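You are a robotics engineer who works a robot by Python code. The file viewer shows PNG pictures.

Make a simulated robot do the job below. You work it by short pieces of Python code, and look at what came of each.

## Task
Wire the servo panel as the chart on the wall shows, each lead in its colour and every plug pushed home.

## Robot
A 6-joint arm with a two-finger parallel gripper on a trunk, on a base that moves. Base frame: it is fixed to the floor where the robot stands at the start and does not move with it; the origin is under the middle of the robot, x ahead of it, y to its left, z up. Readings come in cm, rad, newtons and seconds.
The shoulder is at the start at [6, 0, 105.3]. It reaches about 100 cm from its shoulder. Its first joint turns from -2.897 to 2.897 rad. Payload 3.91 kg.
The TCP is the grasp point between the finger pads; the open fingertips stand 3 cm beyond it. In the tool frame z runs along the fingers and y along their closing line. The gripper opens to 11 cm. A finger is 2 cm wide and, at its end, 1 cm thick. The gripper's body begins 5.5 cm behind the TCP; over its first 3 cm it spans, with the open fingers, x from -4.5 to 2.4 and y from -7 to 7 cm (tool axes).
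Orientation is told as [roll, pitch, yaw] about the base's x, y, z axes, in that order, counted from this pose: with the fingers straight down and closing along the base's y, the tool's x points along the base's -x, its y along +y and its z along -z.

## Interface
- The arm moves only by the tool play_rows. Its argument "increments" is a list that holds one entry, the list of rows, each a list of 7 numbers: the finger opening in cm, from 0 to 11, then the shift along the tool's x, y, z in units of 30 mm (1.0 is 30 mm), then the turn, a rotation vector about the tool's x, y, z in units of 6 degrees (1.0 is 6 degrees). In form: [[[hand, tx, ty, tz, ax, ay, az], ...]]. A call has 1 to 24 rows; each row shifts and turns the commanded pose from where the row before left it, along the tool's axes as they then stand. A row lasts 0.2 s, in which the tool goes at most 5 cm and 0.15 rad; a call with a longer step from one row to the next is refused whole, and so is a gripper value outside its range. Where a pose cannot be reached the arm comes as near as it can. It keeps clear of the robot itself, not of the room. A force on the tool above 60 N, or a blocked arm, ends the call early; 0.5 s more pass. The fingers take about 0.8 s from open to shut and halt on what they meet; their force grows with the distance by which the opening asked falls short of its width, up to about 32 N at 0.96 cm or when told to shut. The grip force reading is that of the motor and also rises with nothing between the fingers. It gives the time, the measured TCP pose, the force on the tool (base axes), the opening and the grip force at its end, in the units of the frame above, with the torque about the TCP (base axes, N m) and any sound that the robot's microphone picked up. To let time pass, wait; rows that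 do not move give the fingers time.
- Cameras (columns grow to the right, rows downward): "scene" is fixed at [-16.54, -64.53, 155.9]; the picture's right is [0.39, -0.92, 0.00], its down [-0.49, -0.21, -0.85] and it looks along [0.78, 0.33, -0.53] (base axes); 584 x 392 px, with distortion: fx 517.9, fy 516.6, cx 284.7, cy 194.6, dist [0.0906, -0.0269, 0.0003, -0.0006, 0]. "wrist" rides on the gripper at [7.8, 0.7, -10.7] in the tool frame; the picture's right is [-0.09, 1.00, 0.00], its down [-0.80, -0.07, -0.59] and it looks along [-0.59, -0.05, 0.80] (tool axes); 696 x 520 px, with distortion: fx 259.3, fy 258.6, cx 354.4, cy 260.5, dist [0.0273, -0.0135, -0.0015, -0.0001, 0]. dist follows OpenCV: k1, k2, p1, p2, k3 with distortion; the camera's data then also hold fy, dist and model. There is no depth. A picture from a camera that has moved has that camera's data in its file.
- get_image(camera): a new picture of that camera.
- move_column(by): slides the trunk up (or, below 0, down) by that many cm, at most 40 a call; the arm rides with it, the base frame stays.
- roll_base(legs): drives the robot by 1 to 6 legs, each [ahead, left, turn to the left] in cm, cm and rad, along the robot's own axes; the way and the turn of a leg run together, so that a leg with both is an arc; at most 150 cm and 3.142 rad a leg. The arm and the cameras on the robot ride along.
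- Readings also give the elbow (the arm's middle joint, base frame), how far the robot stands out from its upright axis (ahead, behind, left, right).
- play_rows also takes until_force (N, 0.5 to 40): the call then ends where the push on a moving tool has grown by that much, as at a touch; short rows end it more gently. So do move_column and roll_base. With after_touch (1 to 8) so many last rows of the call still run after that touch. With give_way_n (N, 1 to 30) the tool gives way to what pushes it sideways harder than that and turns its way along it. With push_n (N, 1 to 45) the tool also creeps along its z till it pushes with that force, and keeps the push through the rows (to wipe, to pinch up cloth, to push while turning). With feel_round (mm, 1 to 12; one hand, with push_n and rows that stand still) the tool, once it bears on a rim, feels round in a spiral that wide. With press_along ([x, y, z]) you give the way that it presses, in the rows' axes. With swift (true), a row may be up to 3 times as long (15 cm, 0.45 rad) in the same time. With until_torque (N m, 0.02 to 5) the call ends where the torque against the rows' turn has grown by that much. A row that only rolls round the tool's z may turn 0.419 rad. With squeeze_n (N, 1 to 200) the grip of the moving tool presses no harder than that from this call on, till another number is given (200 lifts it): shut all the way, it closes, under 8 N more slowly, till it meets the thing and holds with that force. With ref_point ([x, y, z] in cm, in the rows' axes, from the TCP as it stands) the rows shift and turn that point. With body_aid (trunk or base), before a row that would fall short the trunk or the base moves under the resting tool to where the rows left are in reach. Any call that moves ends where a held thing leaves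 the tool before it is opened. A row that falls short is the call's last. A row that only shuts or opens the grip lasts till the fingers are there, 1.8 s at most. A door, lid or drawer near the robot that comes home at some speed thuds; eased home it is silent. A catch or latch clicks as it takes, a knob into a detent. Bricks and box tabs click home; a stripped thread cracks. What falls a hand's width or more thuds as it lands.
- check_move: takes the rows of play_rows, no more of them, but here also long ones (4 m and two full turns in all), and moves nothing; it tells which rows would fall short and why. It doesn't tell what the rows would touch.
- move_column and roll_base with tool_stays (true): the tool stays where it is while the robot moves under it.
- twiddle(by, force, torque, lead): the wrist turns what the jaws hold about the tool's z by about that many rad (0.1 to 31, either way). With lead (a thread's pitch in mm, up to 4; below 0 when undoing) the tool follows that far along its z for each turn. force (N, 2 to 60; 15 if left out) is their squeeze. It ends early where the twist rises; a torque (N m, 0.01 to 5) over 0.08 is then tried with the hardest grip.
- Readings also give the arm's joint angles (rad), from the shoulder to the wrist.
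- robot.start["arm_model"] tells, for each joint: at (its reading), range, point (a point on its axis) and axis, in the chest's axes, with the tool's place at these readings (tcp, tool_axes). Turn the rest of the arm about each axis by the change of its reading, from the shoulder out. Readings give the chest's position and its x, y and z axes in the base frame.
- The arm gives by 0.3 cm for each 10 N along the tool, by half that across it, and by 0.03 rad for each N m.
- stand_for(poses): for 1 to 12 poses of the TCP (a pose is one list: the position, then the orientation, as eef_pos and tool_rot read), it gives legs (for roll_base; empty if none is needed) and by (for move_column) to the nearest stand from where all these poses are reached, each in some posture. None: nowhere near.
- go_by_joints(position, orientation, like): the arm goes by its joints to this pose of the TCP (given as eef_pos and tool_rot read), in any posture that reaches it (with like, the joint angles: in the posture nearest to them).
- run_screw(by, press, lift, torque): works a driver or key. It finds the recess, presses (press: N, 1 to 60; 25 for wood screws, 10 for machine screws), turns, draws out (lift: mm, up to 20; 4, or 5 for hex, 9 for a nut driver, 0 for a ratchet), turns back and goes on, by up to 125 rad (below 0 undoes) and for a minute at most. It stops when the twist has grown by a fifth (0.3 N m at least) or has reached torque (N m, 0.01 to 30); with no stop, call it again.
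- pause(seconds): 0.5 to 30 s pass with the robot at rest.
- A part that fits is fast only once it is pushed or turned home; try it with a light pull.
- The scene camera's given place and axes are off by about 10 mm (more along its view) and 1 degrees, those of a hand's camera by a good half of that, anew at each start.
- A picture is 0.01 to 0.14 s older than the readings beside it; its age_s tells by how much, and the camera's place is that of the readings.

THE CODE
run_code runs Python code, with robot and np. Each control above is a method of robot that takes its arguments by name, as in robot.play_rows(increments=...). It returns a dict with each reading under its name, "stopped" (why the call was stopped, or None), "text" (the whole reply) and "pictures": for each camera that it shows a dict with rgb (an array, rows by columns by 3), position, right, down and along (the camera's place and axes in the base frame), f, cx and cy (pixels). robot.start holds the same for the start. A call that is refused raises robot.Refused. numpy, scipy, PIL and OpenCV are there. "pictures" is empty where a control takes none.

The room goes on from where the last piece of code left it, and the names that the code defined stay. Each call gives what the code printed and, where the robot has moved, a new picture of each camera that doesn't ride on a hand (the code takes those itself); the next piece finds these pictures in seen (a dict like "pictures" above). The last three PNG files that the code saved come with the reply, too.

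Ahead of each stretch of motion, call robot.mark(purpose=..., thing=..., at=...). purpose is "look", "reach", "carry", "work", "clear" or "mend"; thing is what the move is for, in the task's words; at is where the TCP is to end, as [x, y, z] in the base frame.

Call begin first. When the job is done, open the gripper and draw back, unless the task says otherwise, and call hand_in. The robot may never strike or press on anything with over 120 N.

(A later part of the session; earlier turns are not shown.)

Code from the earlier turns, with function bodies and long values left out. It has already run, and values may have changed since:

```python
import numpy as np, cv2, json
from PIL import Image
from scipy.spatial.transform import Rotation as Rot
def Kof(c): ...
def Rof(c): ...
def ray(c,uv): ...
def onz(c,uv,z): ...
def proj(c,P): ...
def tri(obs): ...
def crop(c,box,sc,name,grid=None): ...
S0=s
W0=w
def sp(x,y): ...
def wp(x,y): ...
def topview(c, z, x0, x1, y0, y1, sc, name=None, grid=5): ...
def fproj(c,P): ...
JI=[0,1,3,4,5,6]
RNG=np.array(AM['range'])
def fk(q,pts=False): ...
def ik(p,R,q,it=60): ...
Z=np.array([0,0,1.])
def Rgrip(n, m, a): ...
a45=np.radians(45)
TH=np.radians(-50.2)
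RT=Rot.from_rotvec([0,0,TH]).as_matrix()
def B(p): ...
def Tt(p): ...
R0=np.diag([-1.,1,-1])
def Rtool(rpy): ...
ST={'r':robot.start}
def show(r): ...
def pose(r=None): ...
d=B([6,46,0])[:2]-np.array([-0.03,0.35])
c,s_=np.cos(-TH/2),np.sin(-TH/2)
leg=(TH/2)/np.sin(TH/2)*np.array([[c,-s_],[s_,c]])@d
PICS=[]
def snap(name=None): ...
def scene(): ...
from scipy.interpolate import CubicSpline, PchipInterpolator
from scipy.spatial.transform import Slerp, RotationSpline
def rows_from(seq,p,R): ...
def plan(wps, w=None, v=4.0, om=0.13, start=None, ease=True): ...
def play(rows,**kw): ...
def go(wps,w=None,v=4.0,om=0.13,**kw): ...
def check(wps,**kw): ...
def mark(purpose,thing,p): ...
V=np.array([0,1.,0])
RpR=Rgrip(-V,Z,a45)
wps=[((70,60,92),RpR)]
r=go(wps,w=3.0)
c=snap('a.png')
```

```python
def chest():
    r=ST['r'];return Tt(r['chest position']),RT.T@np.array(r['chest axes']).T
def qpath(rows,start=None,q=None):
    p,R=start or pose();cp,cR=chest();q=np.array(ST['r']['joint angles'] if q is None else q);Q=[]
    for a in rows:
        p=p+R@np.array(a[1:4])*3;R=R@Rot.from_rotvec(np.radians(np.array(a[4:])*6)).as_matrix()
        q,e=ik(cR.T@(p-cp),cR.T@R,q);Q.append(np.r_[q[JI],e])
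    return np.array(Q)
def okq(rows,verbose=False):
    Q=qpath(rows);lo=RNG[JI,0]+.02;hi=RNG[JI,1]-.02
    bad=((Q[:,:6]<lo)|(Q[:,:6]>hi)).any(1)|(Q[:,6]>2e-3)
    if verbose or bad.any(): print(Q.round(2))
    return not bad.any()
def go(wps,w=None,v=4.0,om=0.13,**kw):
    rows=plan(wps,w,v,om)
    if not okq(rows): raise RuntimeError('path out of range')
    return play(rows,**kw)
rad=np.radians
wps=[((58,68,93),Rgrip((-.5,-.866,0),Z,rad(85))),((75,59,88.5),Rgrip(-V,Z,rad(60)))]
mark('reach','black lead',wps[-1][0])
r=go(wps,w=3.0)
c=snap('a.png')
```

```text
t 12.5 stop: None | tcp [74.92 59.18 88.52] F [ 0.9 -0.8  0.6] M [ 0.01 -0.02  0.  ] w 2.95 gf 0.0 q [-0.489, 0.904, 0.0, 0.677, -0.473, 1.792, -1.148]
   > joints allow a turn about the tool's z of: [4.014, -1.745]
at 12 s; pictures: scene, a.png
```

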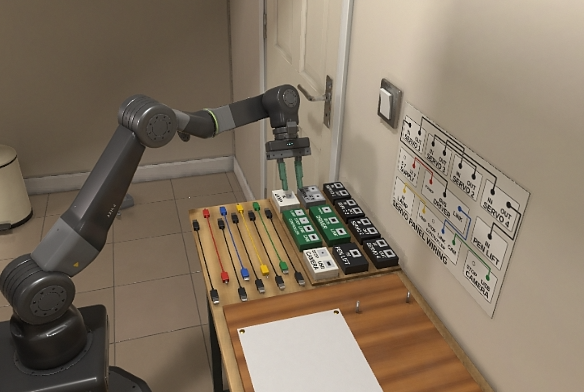

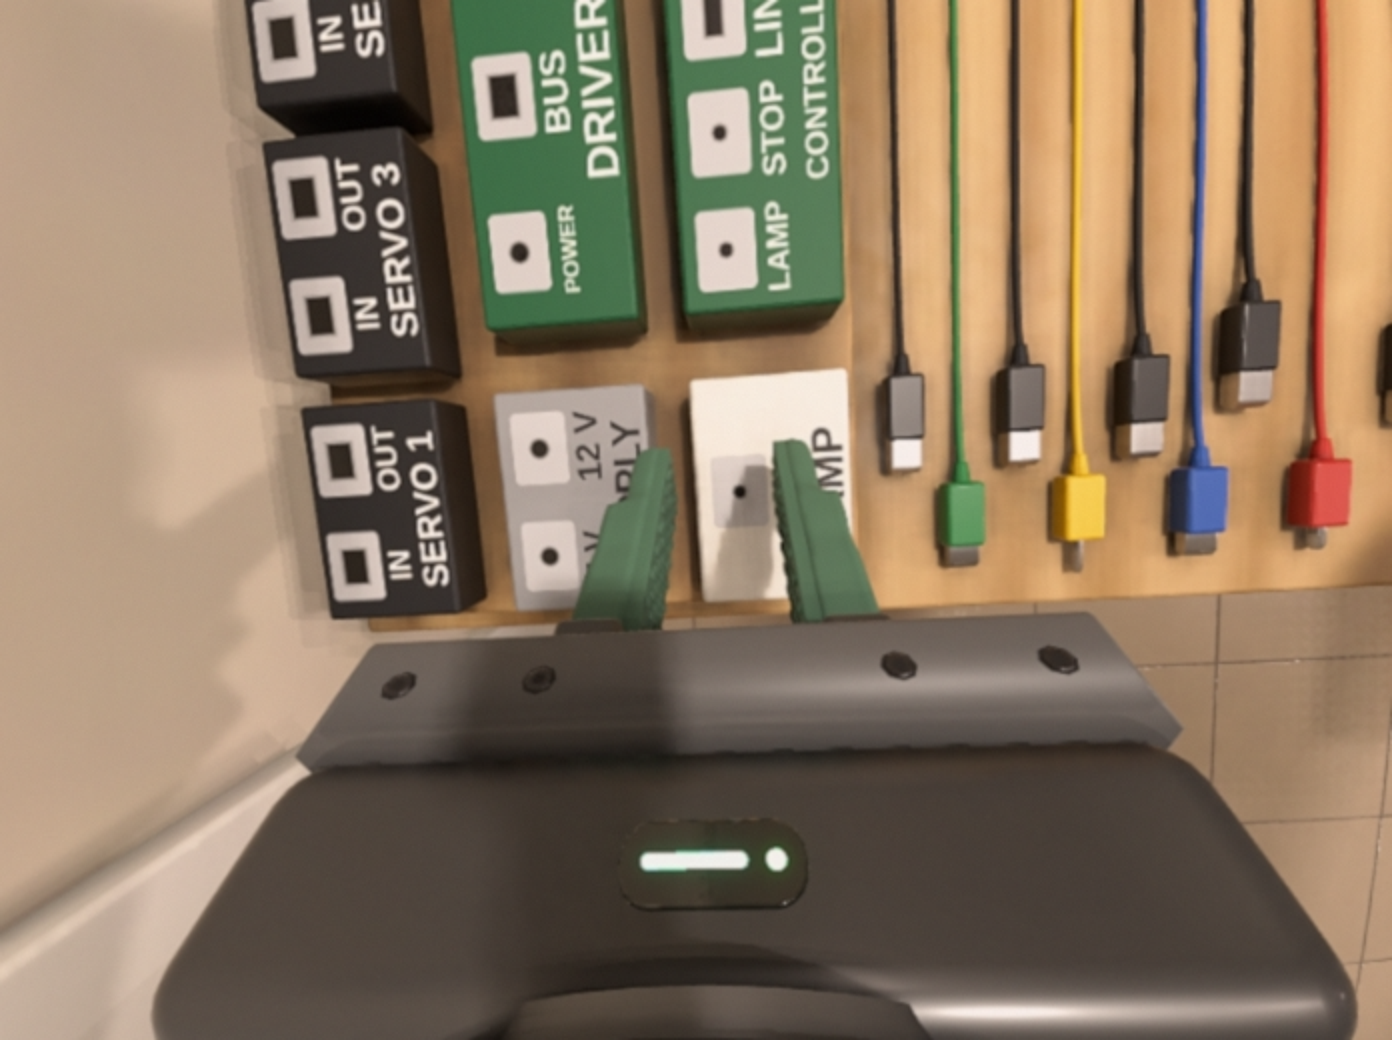

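```python
crop(PICS[-1],(110,0,390,320),4,'b.png',20)
crop(PICS[-1],(430,120,696,300),5,'c.png',20)
wps=[((72,46,88.5),Rgrip(-V,Z,rad(52)))]
mark('reach','black lead',wps[-1][0])
r=go(wps,w=3.0)
c=snap('a.png')
```

```text
t 14.7 stop: None | tcp [72.06 45.78 88.57] F [ 0.1  0.4 -0.5] M [ 0.    0.04 -0.01] w 2.95 gf 0.1 q [-0.339, 0.747, 0.0, 1.028, -0.623, 1.602, -1.19]
   > joints allow a turn about the tool's z of: [4.189, -1.745]
at 15 s; pictures: scene, b.png, c.png, a.png
```

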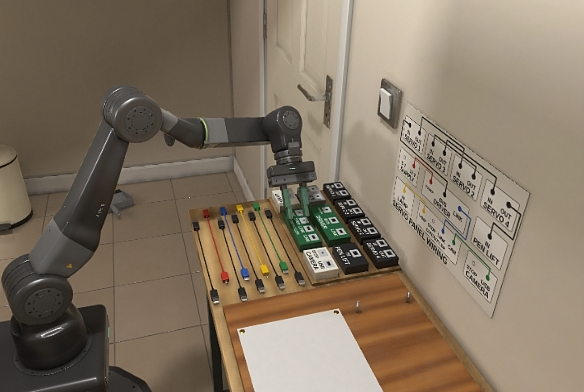

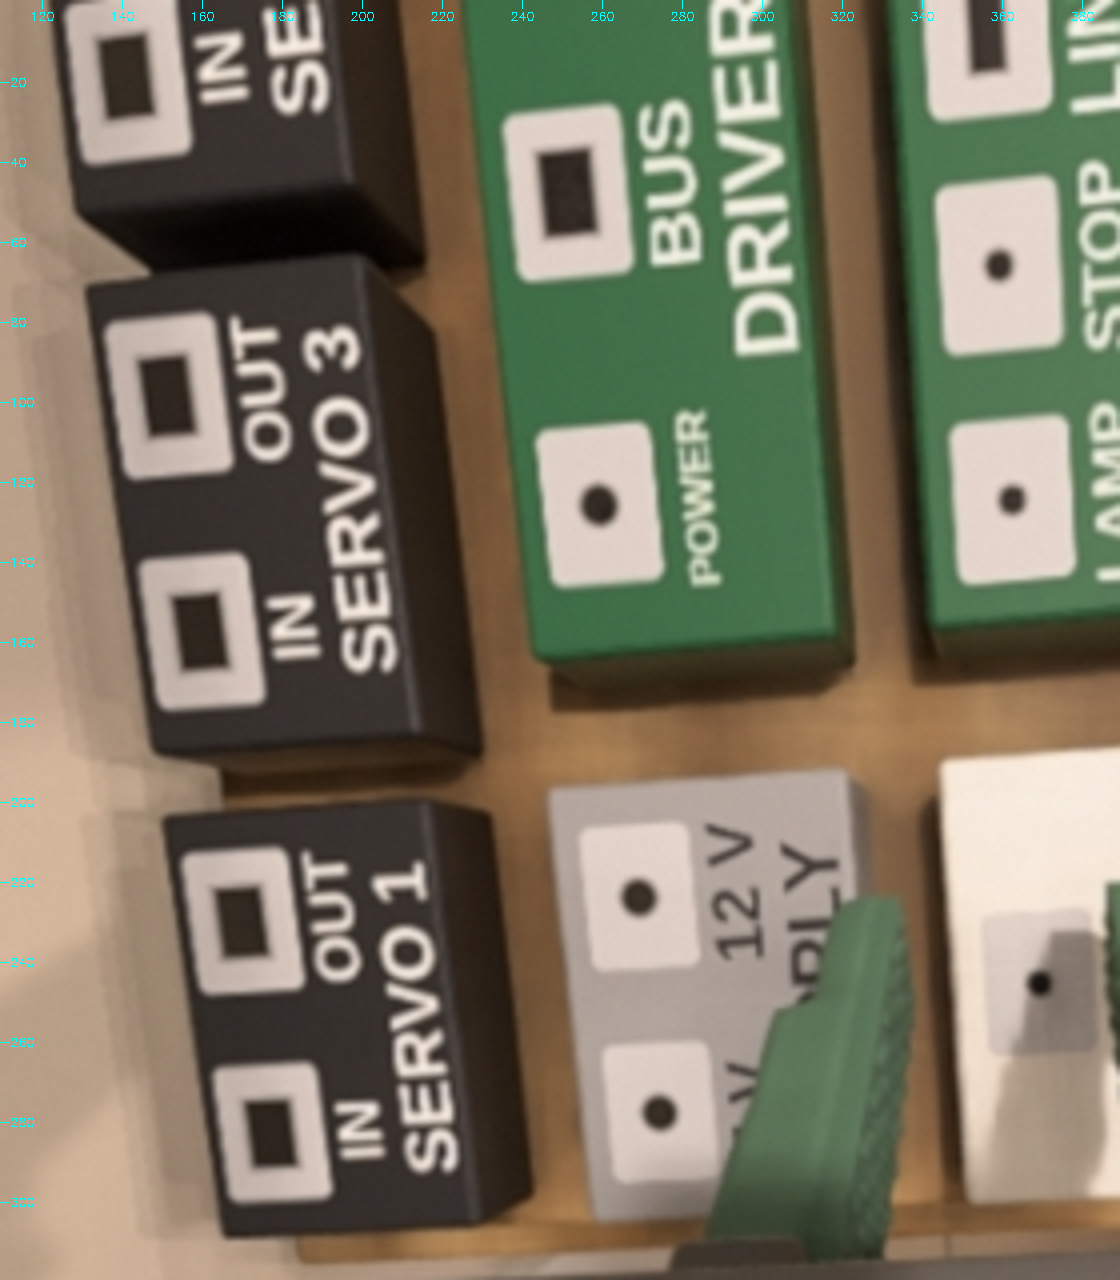

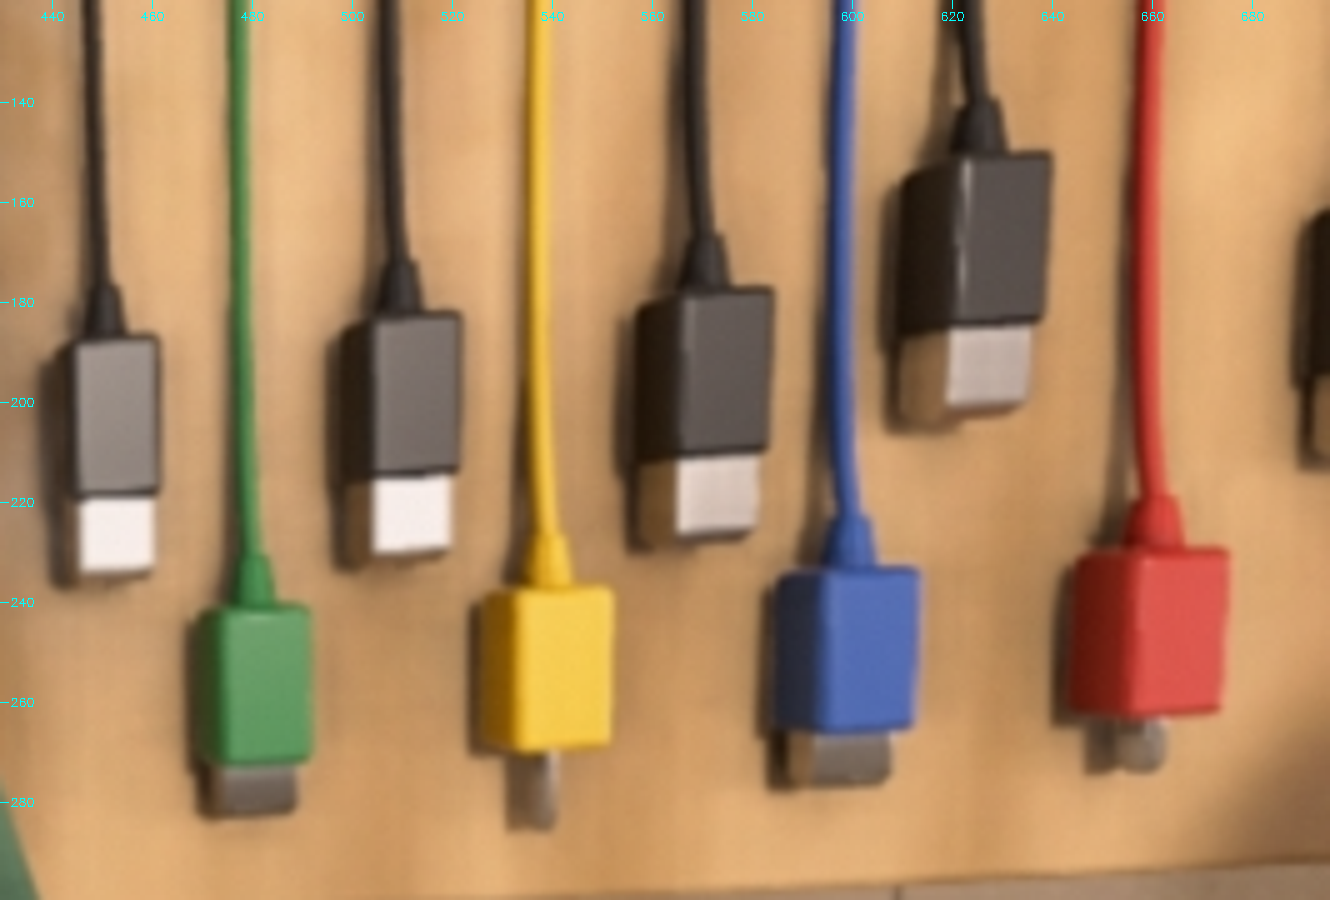

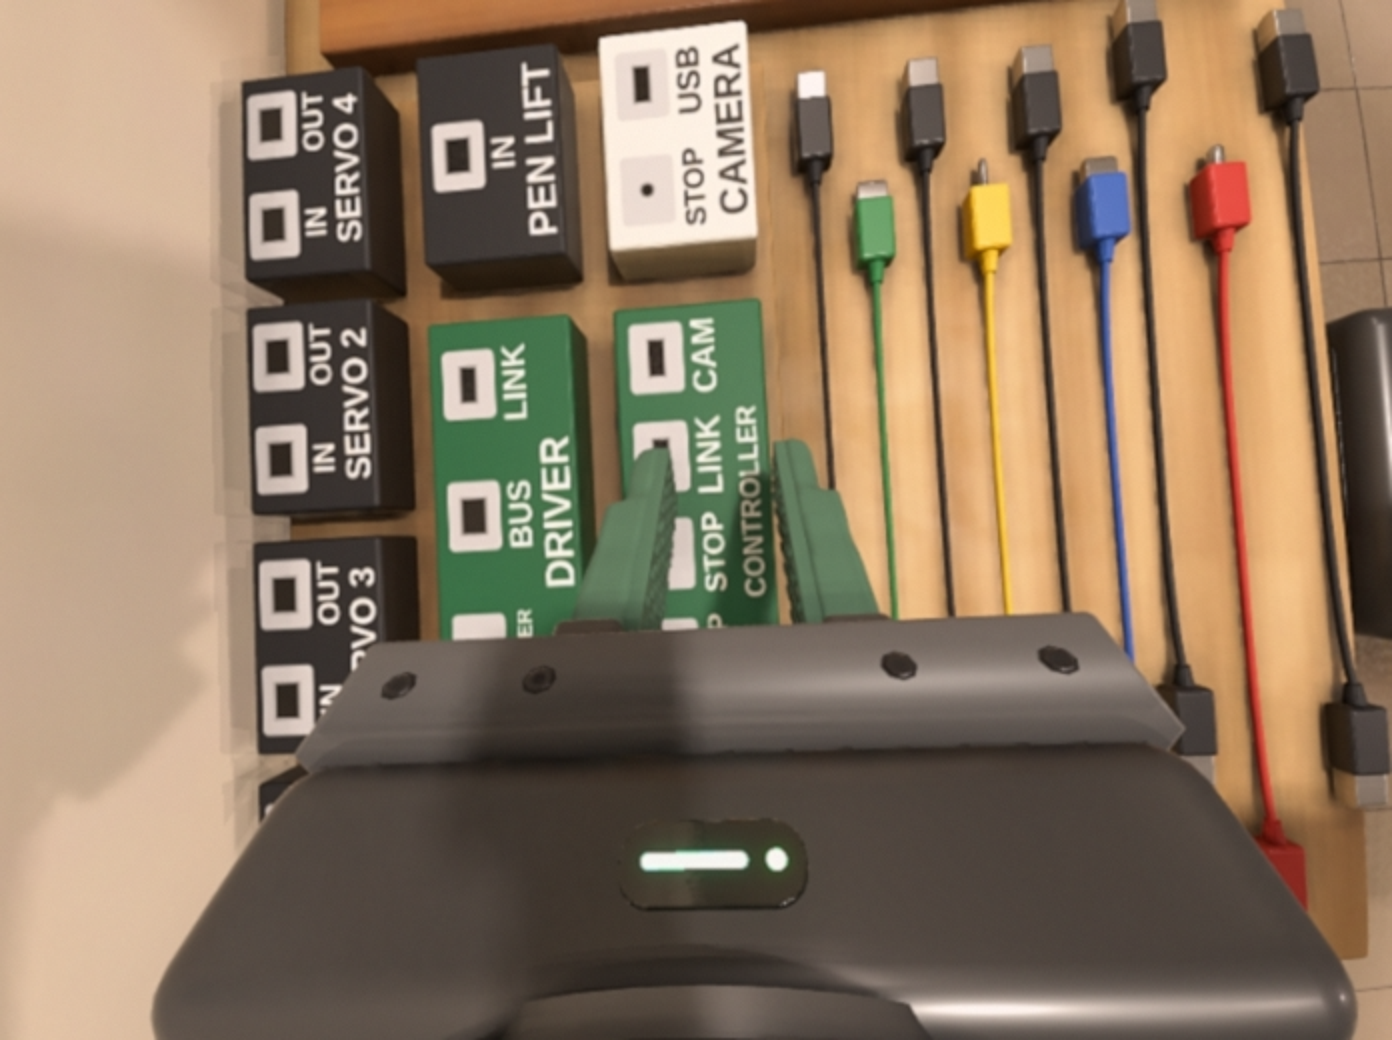

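```python
h=lambda x,y:(x/2-.25,y/2-.25)
o2={'S2I':(284,38),'S3O':(303,198),'S3I':(321,315),'S1O':(341,461),'S1I':(356,566),'BUS':(504,96),'PWR':(519,252),'12V':(539,448),'5V':(550,556),'LAMPIN':(740,491),'CLAMP':(726,250),'CSTOP':(719,132),'CLINK':(713,16)}
o3={'S4O':(271,125),'S4I':(274,224),'S2O':(278,356),'S2I':(281,458),'S3O':(284,594),'S3I':(287,699),'PEN':(458,156),'DLINK':(469,385),'BUS':(474,515),'USB':(642,84),'KSTOP':(647,190),'CCAM':(656,358)}
def dark_centroid(c,uv,rad_=9):
    g=c['rgb'].astype(float).mean(2);x,y=uv
    for _ in range(3):
        x0,y0=int(round(x)),int(round(y));R_=rad_+8
        xs=slice(max(0,x0-R_),x0+R_+1);ys=slice(max(0,y0-R_),y0+R_+1)
        p=g[ys,xs];lo=g[y0-1:y0+2,x0-1:x0+2].min();hi=np.percentile(p,85)
        m=(p<(lo+hi)/2).astype(np.uint8);n,lab=cv2.connectedComponents(m,connectivity=4)
        l=lab[y0-ys.start,x0-xs.start]
        if l==0: return None
        mm=cv2.dilate((lab==l).astype(np.uint8),np.ones((3,3),np.uint8))
        wt=np.clip(((hi-p)/(hi-lo)-.25)/.5,0,1)*mm
        Y,X=np.mgrid[0:p.shape[0],0:p.shape[1]]
        x=(wt*X).sum()/wt.sum()+xs.start;y=(wt*Y).sum()/wt.sum()+ys.start
    return np.array([x,y])
OBS={}
for i,o in ((2,o2),(3,o3)):
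    for k,uv in o.items():
        q=dark_centroid(PICS[i],h(*uv));OBS[(i,k)]=q;print(i,k,np.round(h(*uv),1),q.round(2))
for k in o2:
    if k in o3: print(k,tri([(PICS[2],OBS[(2,k)]),(PICS[3],OBS[(3,k)])]))
for (i,k),q in OBS.items(): print(i,k,onz(PICS[i],q,82.5).round(2))
for c in PICS: print(c['tR'].T@(c['position']-c['tp']), (c['tR'].T@Rof(c)).round(4).tolist())
```

```text
2 S2I [141.8  18.8] [140.97  18.73]
2 S3O [151.2  98.8] [151.28  98.56]
2 S3I [160.2 157.2] [159.54 157.52]
2 S1O [170.2 230.2] [169.86 230.15]
2 S1I [177.8 282.8] [177.21 282.94]
2 BUS [251.8  47.8] [251.39  47.71]
2 PWR [259.2 125.8] [259.32 125.85]
2 12V [269.2 223.8] [269.27 223.95]
2 5V [274.8 277.8] [274.48 277.78]
2 LAMPIN [369.8 245.2] [371.55 246.71]
2 CLAMP [362.8 124.8] [362.62 124.55]
2 CSTOP [359.2  65.8] [359.31  65.89]
2 CLINK [356.2   7.8] [356.11   8.47]
3 S4O [135.2  62.2] [134.88  61.93]
3 S4I [136.8 111.8] [136.2  111.95]
3 S2O [138.8 177.8] [138.26 177.96]
3 S2I [140.2 228.8] [139.77 229.36]
3 S3O [141.8 296.8] [141.69 297.03]
3 S3I [143.2 349.2] [143.18 349.8 ]
3 PEN [228.8  77.8] [228.36  77.37]
3 DLINK [234.2 192.2] [233.68 191.97]
3 BUS [236.8 257.2] [236.51 257.68]
3 USB [320.8  41.8] [320.36  41.64]
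3 KSTOP [323.2  94.8] [323.14  94.53]
3 CCAM [327.8 178.8] [327.66 178.5 ]
S2I (array([88.67853609, 42.10515983, 82.49247389]), [array([-1.6, -0.8]), array([1.4, 0.3])])
S3O (array([88.7694052 , 47.31643528, 82.52423409]), [array([-1.5, -0.6]), array([1.4, 0.1])])
S3I (array([88.84973663, 51.32977021, 82.53008677]), [array([-1.4, -0.4]), array([ 1.3, -0. ])])
BUS (array([81.19106258, 44.82914426, 82.59994097]), [array([-1.3, -0.6]), array([1.2, 0.2])])
2 S2I [88.57 42.18 82.5 ]
2 S3O [88.68 47.35 82.5 ]
2 S3I [88.77 51.35 82.5 ]
2 S1O [88.89 56.58 82.5 ]
2 S1I [88.98 60.61 82.5 ]
2 BUS [81.14 44.81 82.5 ]
2 PWR [81.23 49.83 82.5 ]
2 12V [81.36 56.69 82.5 ]
2 5V [81.44 60.74 82.5 ]
2 LAMPIN [73.95 58.94 82.5 ]
2 CLAMP [73.97 50.4  82.5 ]
2 CSTOP [73.92 46.66 82.5 ]
2 CLINK [73.86 43.18 82.5 ]
3 S4O [88.49 28.89 82.5 ]
3 S4I [88.57 32.88 82.5 ]
3 S2O [88.69 38.07 82.5 ]
3 S2I [88.79 42.08 82.5 ]
3 S3O [88.9 47.3 82.5]
3 S3I [88.98 51.34 82.5 ]
3 PEN [81.07 30.93 82.5 ]
3 DLINK [81.24 39.76 82.5 ]
3 BUS [81.34 44.8  82.5 ]
3 USB [73.81 28.97 82.5 ]
3 KSTOP [73.87 32.99 82.5 ]
3 CCAM [73.98 39.34 82.5 ]
[  7.80005565   0.54249107 -10.72275316] [[-0.0869, -0.8007, -0.5927], [0.9962, -0.0701, -0.0513], [-0.0005, -0.5949, 0.8038]]
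[  7.75946951   0.74419538 -10.65413563] [[-0.088, -0.8018, -0.5911], [0.9961, -0.0713, -0.0516], [-0.0008, -0.5934, 0.8049]]
[  7.82090215   0.62813719 -10.65593887] [[-0.0885, -0.801, -0.5921], [0.9961, -0.0711, -0.0527], [0.0001, -0.5944, 0.8042]]
[  7.78871925   0.67376927 -10.66585146] [[-0.0878, -0.8016, -0.5914], [0.9961, -0.0705, -0.0523], [0.0003, -0.5937, 0.8047]]
at 15 s; pictures: none, as the robot has not moved
```

```python
SOCK={}
for (i,k),q in OBS.items(): SOCK.setdefault(k,[]).append(onz(PICS[i],q,82.5))
SOCK={k:np.mean(v,0) for k,v in SOCK.items()}
def toT(c):
    c=dict(c)
    for k in ('position','right','down','along'): c[k]=Tt(c[k])
    return c
S0T=toT(S0);W0T=toT(W0);W0T['tp'],W0T['tR']=pose(robot.start)
def overlay(c,pts,box,sc,name,col=(255,0,0)):
    crop(c,box,sc,name,10 if sc>=5 else 20);a=np.array(Image.open(name))
    for uv in fproj(c,pts):
        cv2.drawMarker(a,(int((uv[0]-box[0]+.5)*sc),int((uv[1]-box[1]+.5)*sc)),col,cv2.MARKER_CROSS,8,1)
    Image.fromarray(a).save(name)
overlay(PICS[1],list(SOCK.values()),(10,100,290,370),5,'a.png')
overlay(S0T,list(SOCK.values()),(260,170,410,290),8,'b.png')
crop(PICS[3],(370,0,696,150),4,'c.png',20)
r=robot.get_image(camera='wrist');print({k:v for k,v in r.items() if k!='pictures'})
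```

```text
{'stopped': None, 'text': 'taken', 'taken': ''}
at 15 s; pictures: a.png, b.png, c.png
```

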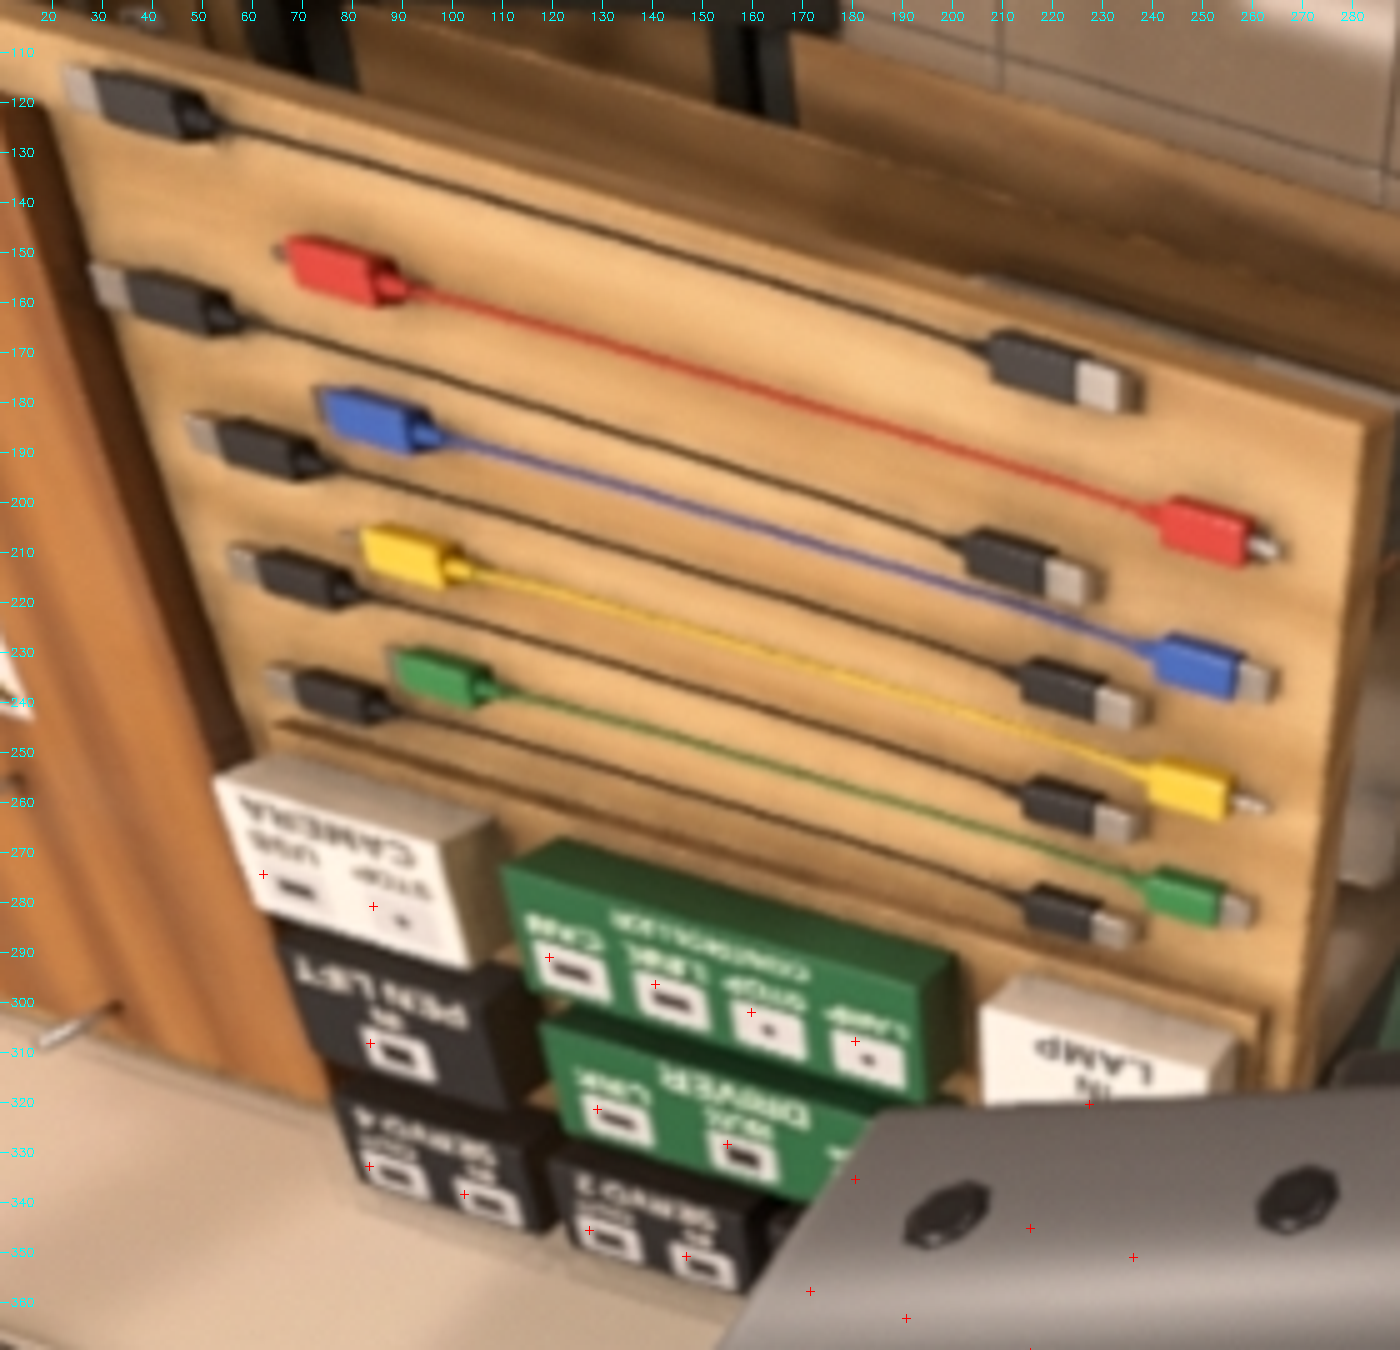

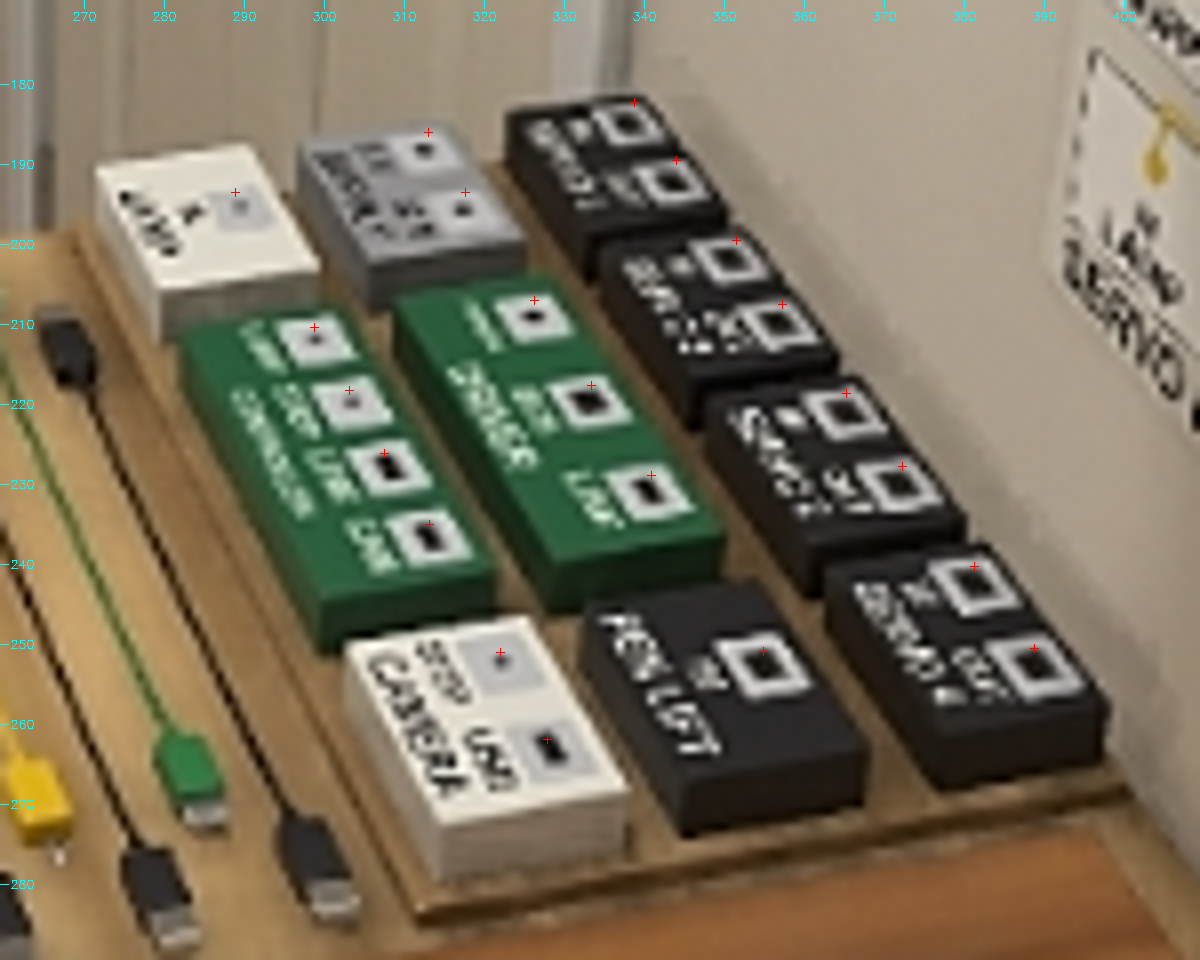

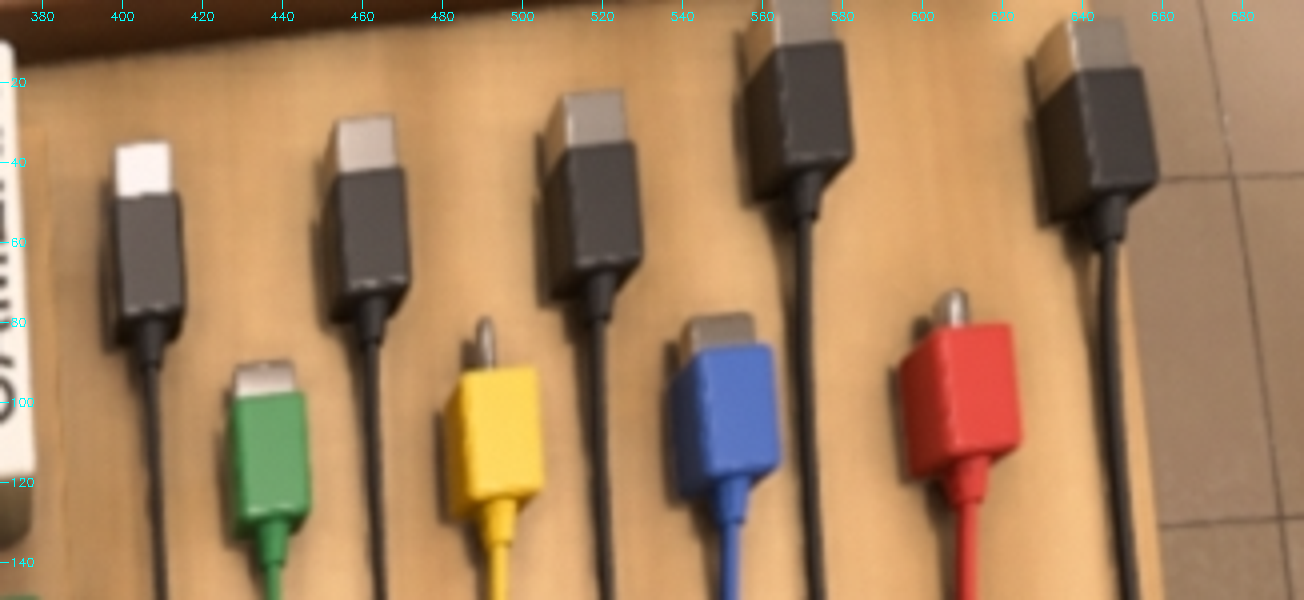

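```python
from scipy.optimize import least_squares
f1=lambda x,y:np.array([10+x/5-.5,100+y/5-.5])
for k,uv in {'USB':(296,888),'KSTOP':(402,921),'CCAM':(572,971),'CLINK':(673,1001),'CSTOP':(768,1030),'CLAMP':(868,1059),'PEN':(398,1055),'DLINK':(618,1120),'BUS':(743,1157),'S4O':(398,1175),'S4I':(490,1204),'S2O':(611,1240),'S2I':(703,1268)}.items(): OBS[(1,k)]=f1(*uv)
fs=lambda x,y:np.array([260+x/8-.5,170+y/8-.5])
SOBS={k:fs(*uv) for k,uv in {'S1I':(626,124),'S1O':(669,181),'S3I':(729,260),'S3O':(777,324),'S2I':(843,411),'S2O':(899,484),'S4I':(973,585),'S4O':(1033,666),'5V':(425,149),'12V':(463,209),'PWR':(534,316),'BUS':(590,401),'DLINK':(651,491),'PEN':(763,665),'LAMPIN':(241,206),'CLAMP':(316,339),'CSTOP':(352,403),'CLINK':(389,467),'CCAM':(429,537),'KSTOP':(501,661),'USB':(549,748)}.items()}
del OBS[(2,'LAMPIN')]
OBS[(2,'LAMPIN')]=np.array([110+1040/4-.5,984/4-.5])
# W0 as picture index -1
OBS[(-1,'USB')]=np.array(wp(305,603))
for k,uv in {'CCAM':(572,706),'CLINK':(677,741),'CSTOP':(768,771),'DLINK':(547,767),'PEN':(322,688)}.items(): pass
KEYS=sorted(SOCK)
CP=np.mean([c['tR'].T@(c['position']-c['tp']) for c in PICS],0);CR=Rot.from_matrix([c['tR'].T@Rof(c) for c in PICS]).mean().as_matrix()
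print(CP)
def getpic(i): return W0T if i==-1 else PICS[i]
def mk(c,p,R):
    d=dict(c);d['position']=p;d['right'],d['down'],d['along']=R.T;return d
HE=np.zeros(6)
def camof(c,he=None,dp=np.zeros(6),src='both'):
    he=HE if he is None else he
    # tool pose: mean of the reading and of what the camera's own data imply
    R2=Rof(c)@CR.T;p2=c['position']-R2@CP
    if src=='both': tp=(c['tp']+p2)/2;tR=Rot.from_matrix([c['tR'],R2]).mean().as_matrix()
    elif src=='cam': tp,tR=p2,R2
    else: tp,tR=c['tp'],c['tR']
    tp=tp+dp[:3];tR=Rot.from_rotvec(dp[3:]).as_matrix()@tR
    d=mk(c,tp+tR@(CP+he[:3]),tR@Rot.from_rotvec(he[3:]).as_matrix()@CR);d['tp2']=tp;d['tR2']=tR;return d
def ba(src='both',sp_=0.04,sr=0.0008):
    ids=sorted({i for i,k in OBS});n=len(KEYS)
    def un(x): return x[:6],x[6:12],x[12],x[13:13+2*n].reshape(n,2),x[13+2*n:].reshape(-1,6)
    def res(x):
        he,sc,z,P,D=un(x);P3={k:np.r_[P[j],z] for j,k in enumerate(KEYS)};r=[he[:3]/.4,he[3:]/.01,sc[:3]/1.,sc[3:]/.02]
        for j,i in enumerate(ids):
            c=camof(getpic(i),he,D[j],src);ks=[k for (ii,k) in OBS if ii==i]
            r+=[((fproj(c,[P3[k] for k in ks])-np.array([OBS[(i,k)] for k in ks]))/(.25 if i>=0 else 1)).ravel(),D[j,:3]/sp_,D[j,3:]/sr]
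        c=mk(S0T,S0T['position']+sc[:3],Rot.from_rotvec(sc[3:]).as_matrix()@Rof(S0T))
        r.append(((fproj(c,[P3[k] for k in SOBS])-np.array(list(SOBS.values())))/.25).ravel())
        return np.concatenate(r)
    x0=np.r_[HE,np.zeros(6),82.5,np.array([SOCK[k][:2] for k in KEYS]).ravel(),np.zeros(6*len(ids))]
    s=least_squares(res,x0,loss='soft_l1');he,sc,z,P,D=un(s.x)
    sd=np.sqrt(np.diag(np.linalg.inv(s.jac.T@s.jac)))
    print(src,'cost',round(s.cost,1),'n',len(s.fun),'he',he.round(4),'sd',sd[:6].round(4),'z',round(z,3),round(sd[12],3),'sc',sc.round(3))
    return he,sc,{k:np.r_[P[j],z] for j,k in enumerate(KEYS)},dict(zip(ids,D))
for src in ('cam','tcp','both'): he,sc,SK,D=ba(src)
for k in KEYS: print(k,SK[k].round(2))
print(D)
```

```text
[  7.79228664   0.64714823 -10.67466978]
cam cost 13.5 n 156 he [ 0.3001 -0.1547 -0.1896  0.0169  0.0073 -0.0027] sd [0.1352 0.1414 0.3078 0.002  0.0018 0.0028] z 83.2 0.309 sc [-1.14e+00 -2.50e-02  3.47e-01 -1.00e-03 -2.20e-02  0.00e+00]
tcp cost 12.6 n 156 he [ 0.4151 -0.1146 -0.2133  0.0176  0.0081 -0.0039] sd [0.136  0.1453 0.3132 0.002  0.0018 0.0028] z 83.277 0.315 sc [-1.011 -0.25   0.455 -0.    -0.022  0.002]
both cost 12.8 n 156 he [ 0.357  -0.1319 -0.205   0.0173  0.0077 -0.0032] sd [0.1356 0.1416 0.3095 0.002  0.0018 0.0027] z 83.242 0.311 sc [-1.083e+00 -1.290e-01  4.020e-01 -0.000e+00 -2.200e-02  1.000e-03]
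12V [81.64 56.44 83.24]
5V [81.66 60.43 83.24]
BUS [81.6  44.66 83.24]
CCAM [74.39 39.19 83.24]
CLAMP [74.43 50.17 83.24]
CLINK [74.41 43.02 83.24]
CSTOP [74.42 46.47 83.24]
DLINK [81.59 39.68 83.24]
KSTOP [74.38 32.9  83.24]
LAMPIN [74.45 58.47 83.24]
PEN [81.57 30.88 83.24]
PWR [81.61 49.65 83.24]
S1I [89.14 60.41 83.24]
S1O [89.13 56.42 83.24]
S2I [89.08 42.05 83.24]
S2O [89.07 38.06 83.24]
S3I [89.11 51.22 83.24]
S3O [89.1  47.23 83.24]
S4I [89.06 32.87 83.24]
S4O [89.04 28.87 83.24]
USB [74.36 28.91 83.24]
{-1: array([-3.56938009e-04, -3.31874433e-03,  1.60728095e-04, -3.34469507e-05,
       -2.08762296e-06, -1.18442585e-04]), 1: array([-0.00025445,  0.00166549, -0.00621799, -0.00011499, -0.00017699,
       -0.00038517]), 2: array([-0.00392435, -0.00981182,  0.01369402, -0.00031344,  0.00026841,
        0.00046239]), 3: array([ 5.75074255e-03,  1.18673040e-02, -7.70882753e-03,  2.04162662e-04,
        7.75218284e-05,  6.77859330e-07])}
at 15 s; pictures: none, as the robot has not moved
```

```python
HE=he.copy();SOCK=SK;SC=sc
def toolcam(he=None):
    he=HE if he is None else he
    return mk(PICS[0],CP+he[:3],Rot.from_rotvec(he[3:]).as_matrix()@CR)
def fingerpts(w): return [(x,s*(w/2+y),3) for s in(-1,1) for x in (-1,1) for y in (0,1)]+[(x,s*(w/2),z) for s in(-1,1) for x in (-1,1) for z in (2,1,0,-1,-2)]
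def ov(c,cam,pts,box,sc):
    overlay(dict(cam,rgb=c['rgb']),pts,box,sc,'t.png');return np.array(Image.open('t.png'))
a=ov(PICS[0],toolcam(),fingerpts(11.02),(215,215,295,315),8);b=ov(PICS[0],toolcam(),fingerpts(11.02),(440,200,520,300),8)
Image.fromarray(np.hstack([a,b])).save('a.png')
Image.fromarray(ov(PICS[1],toolcam(),fingerpts(2.95),(290,205,440,305),9)).save('b.png')
crop(scene(),(260,120,340,230),10,'c.png',10)
```

```text
at 15 s; pictures: t.png, b.png, c.png
```

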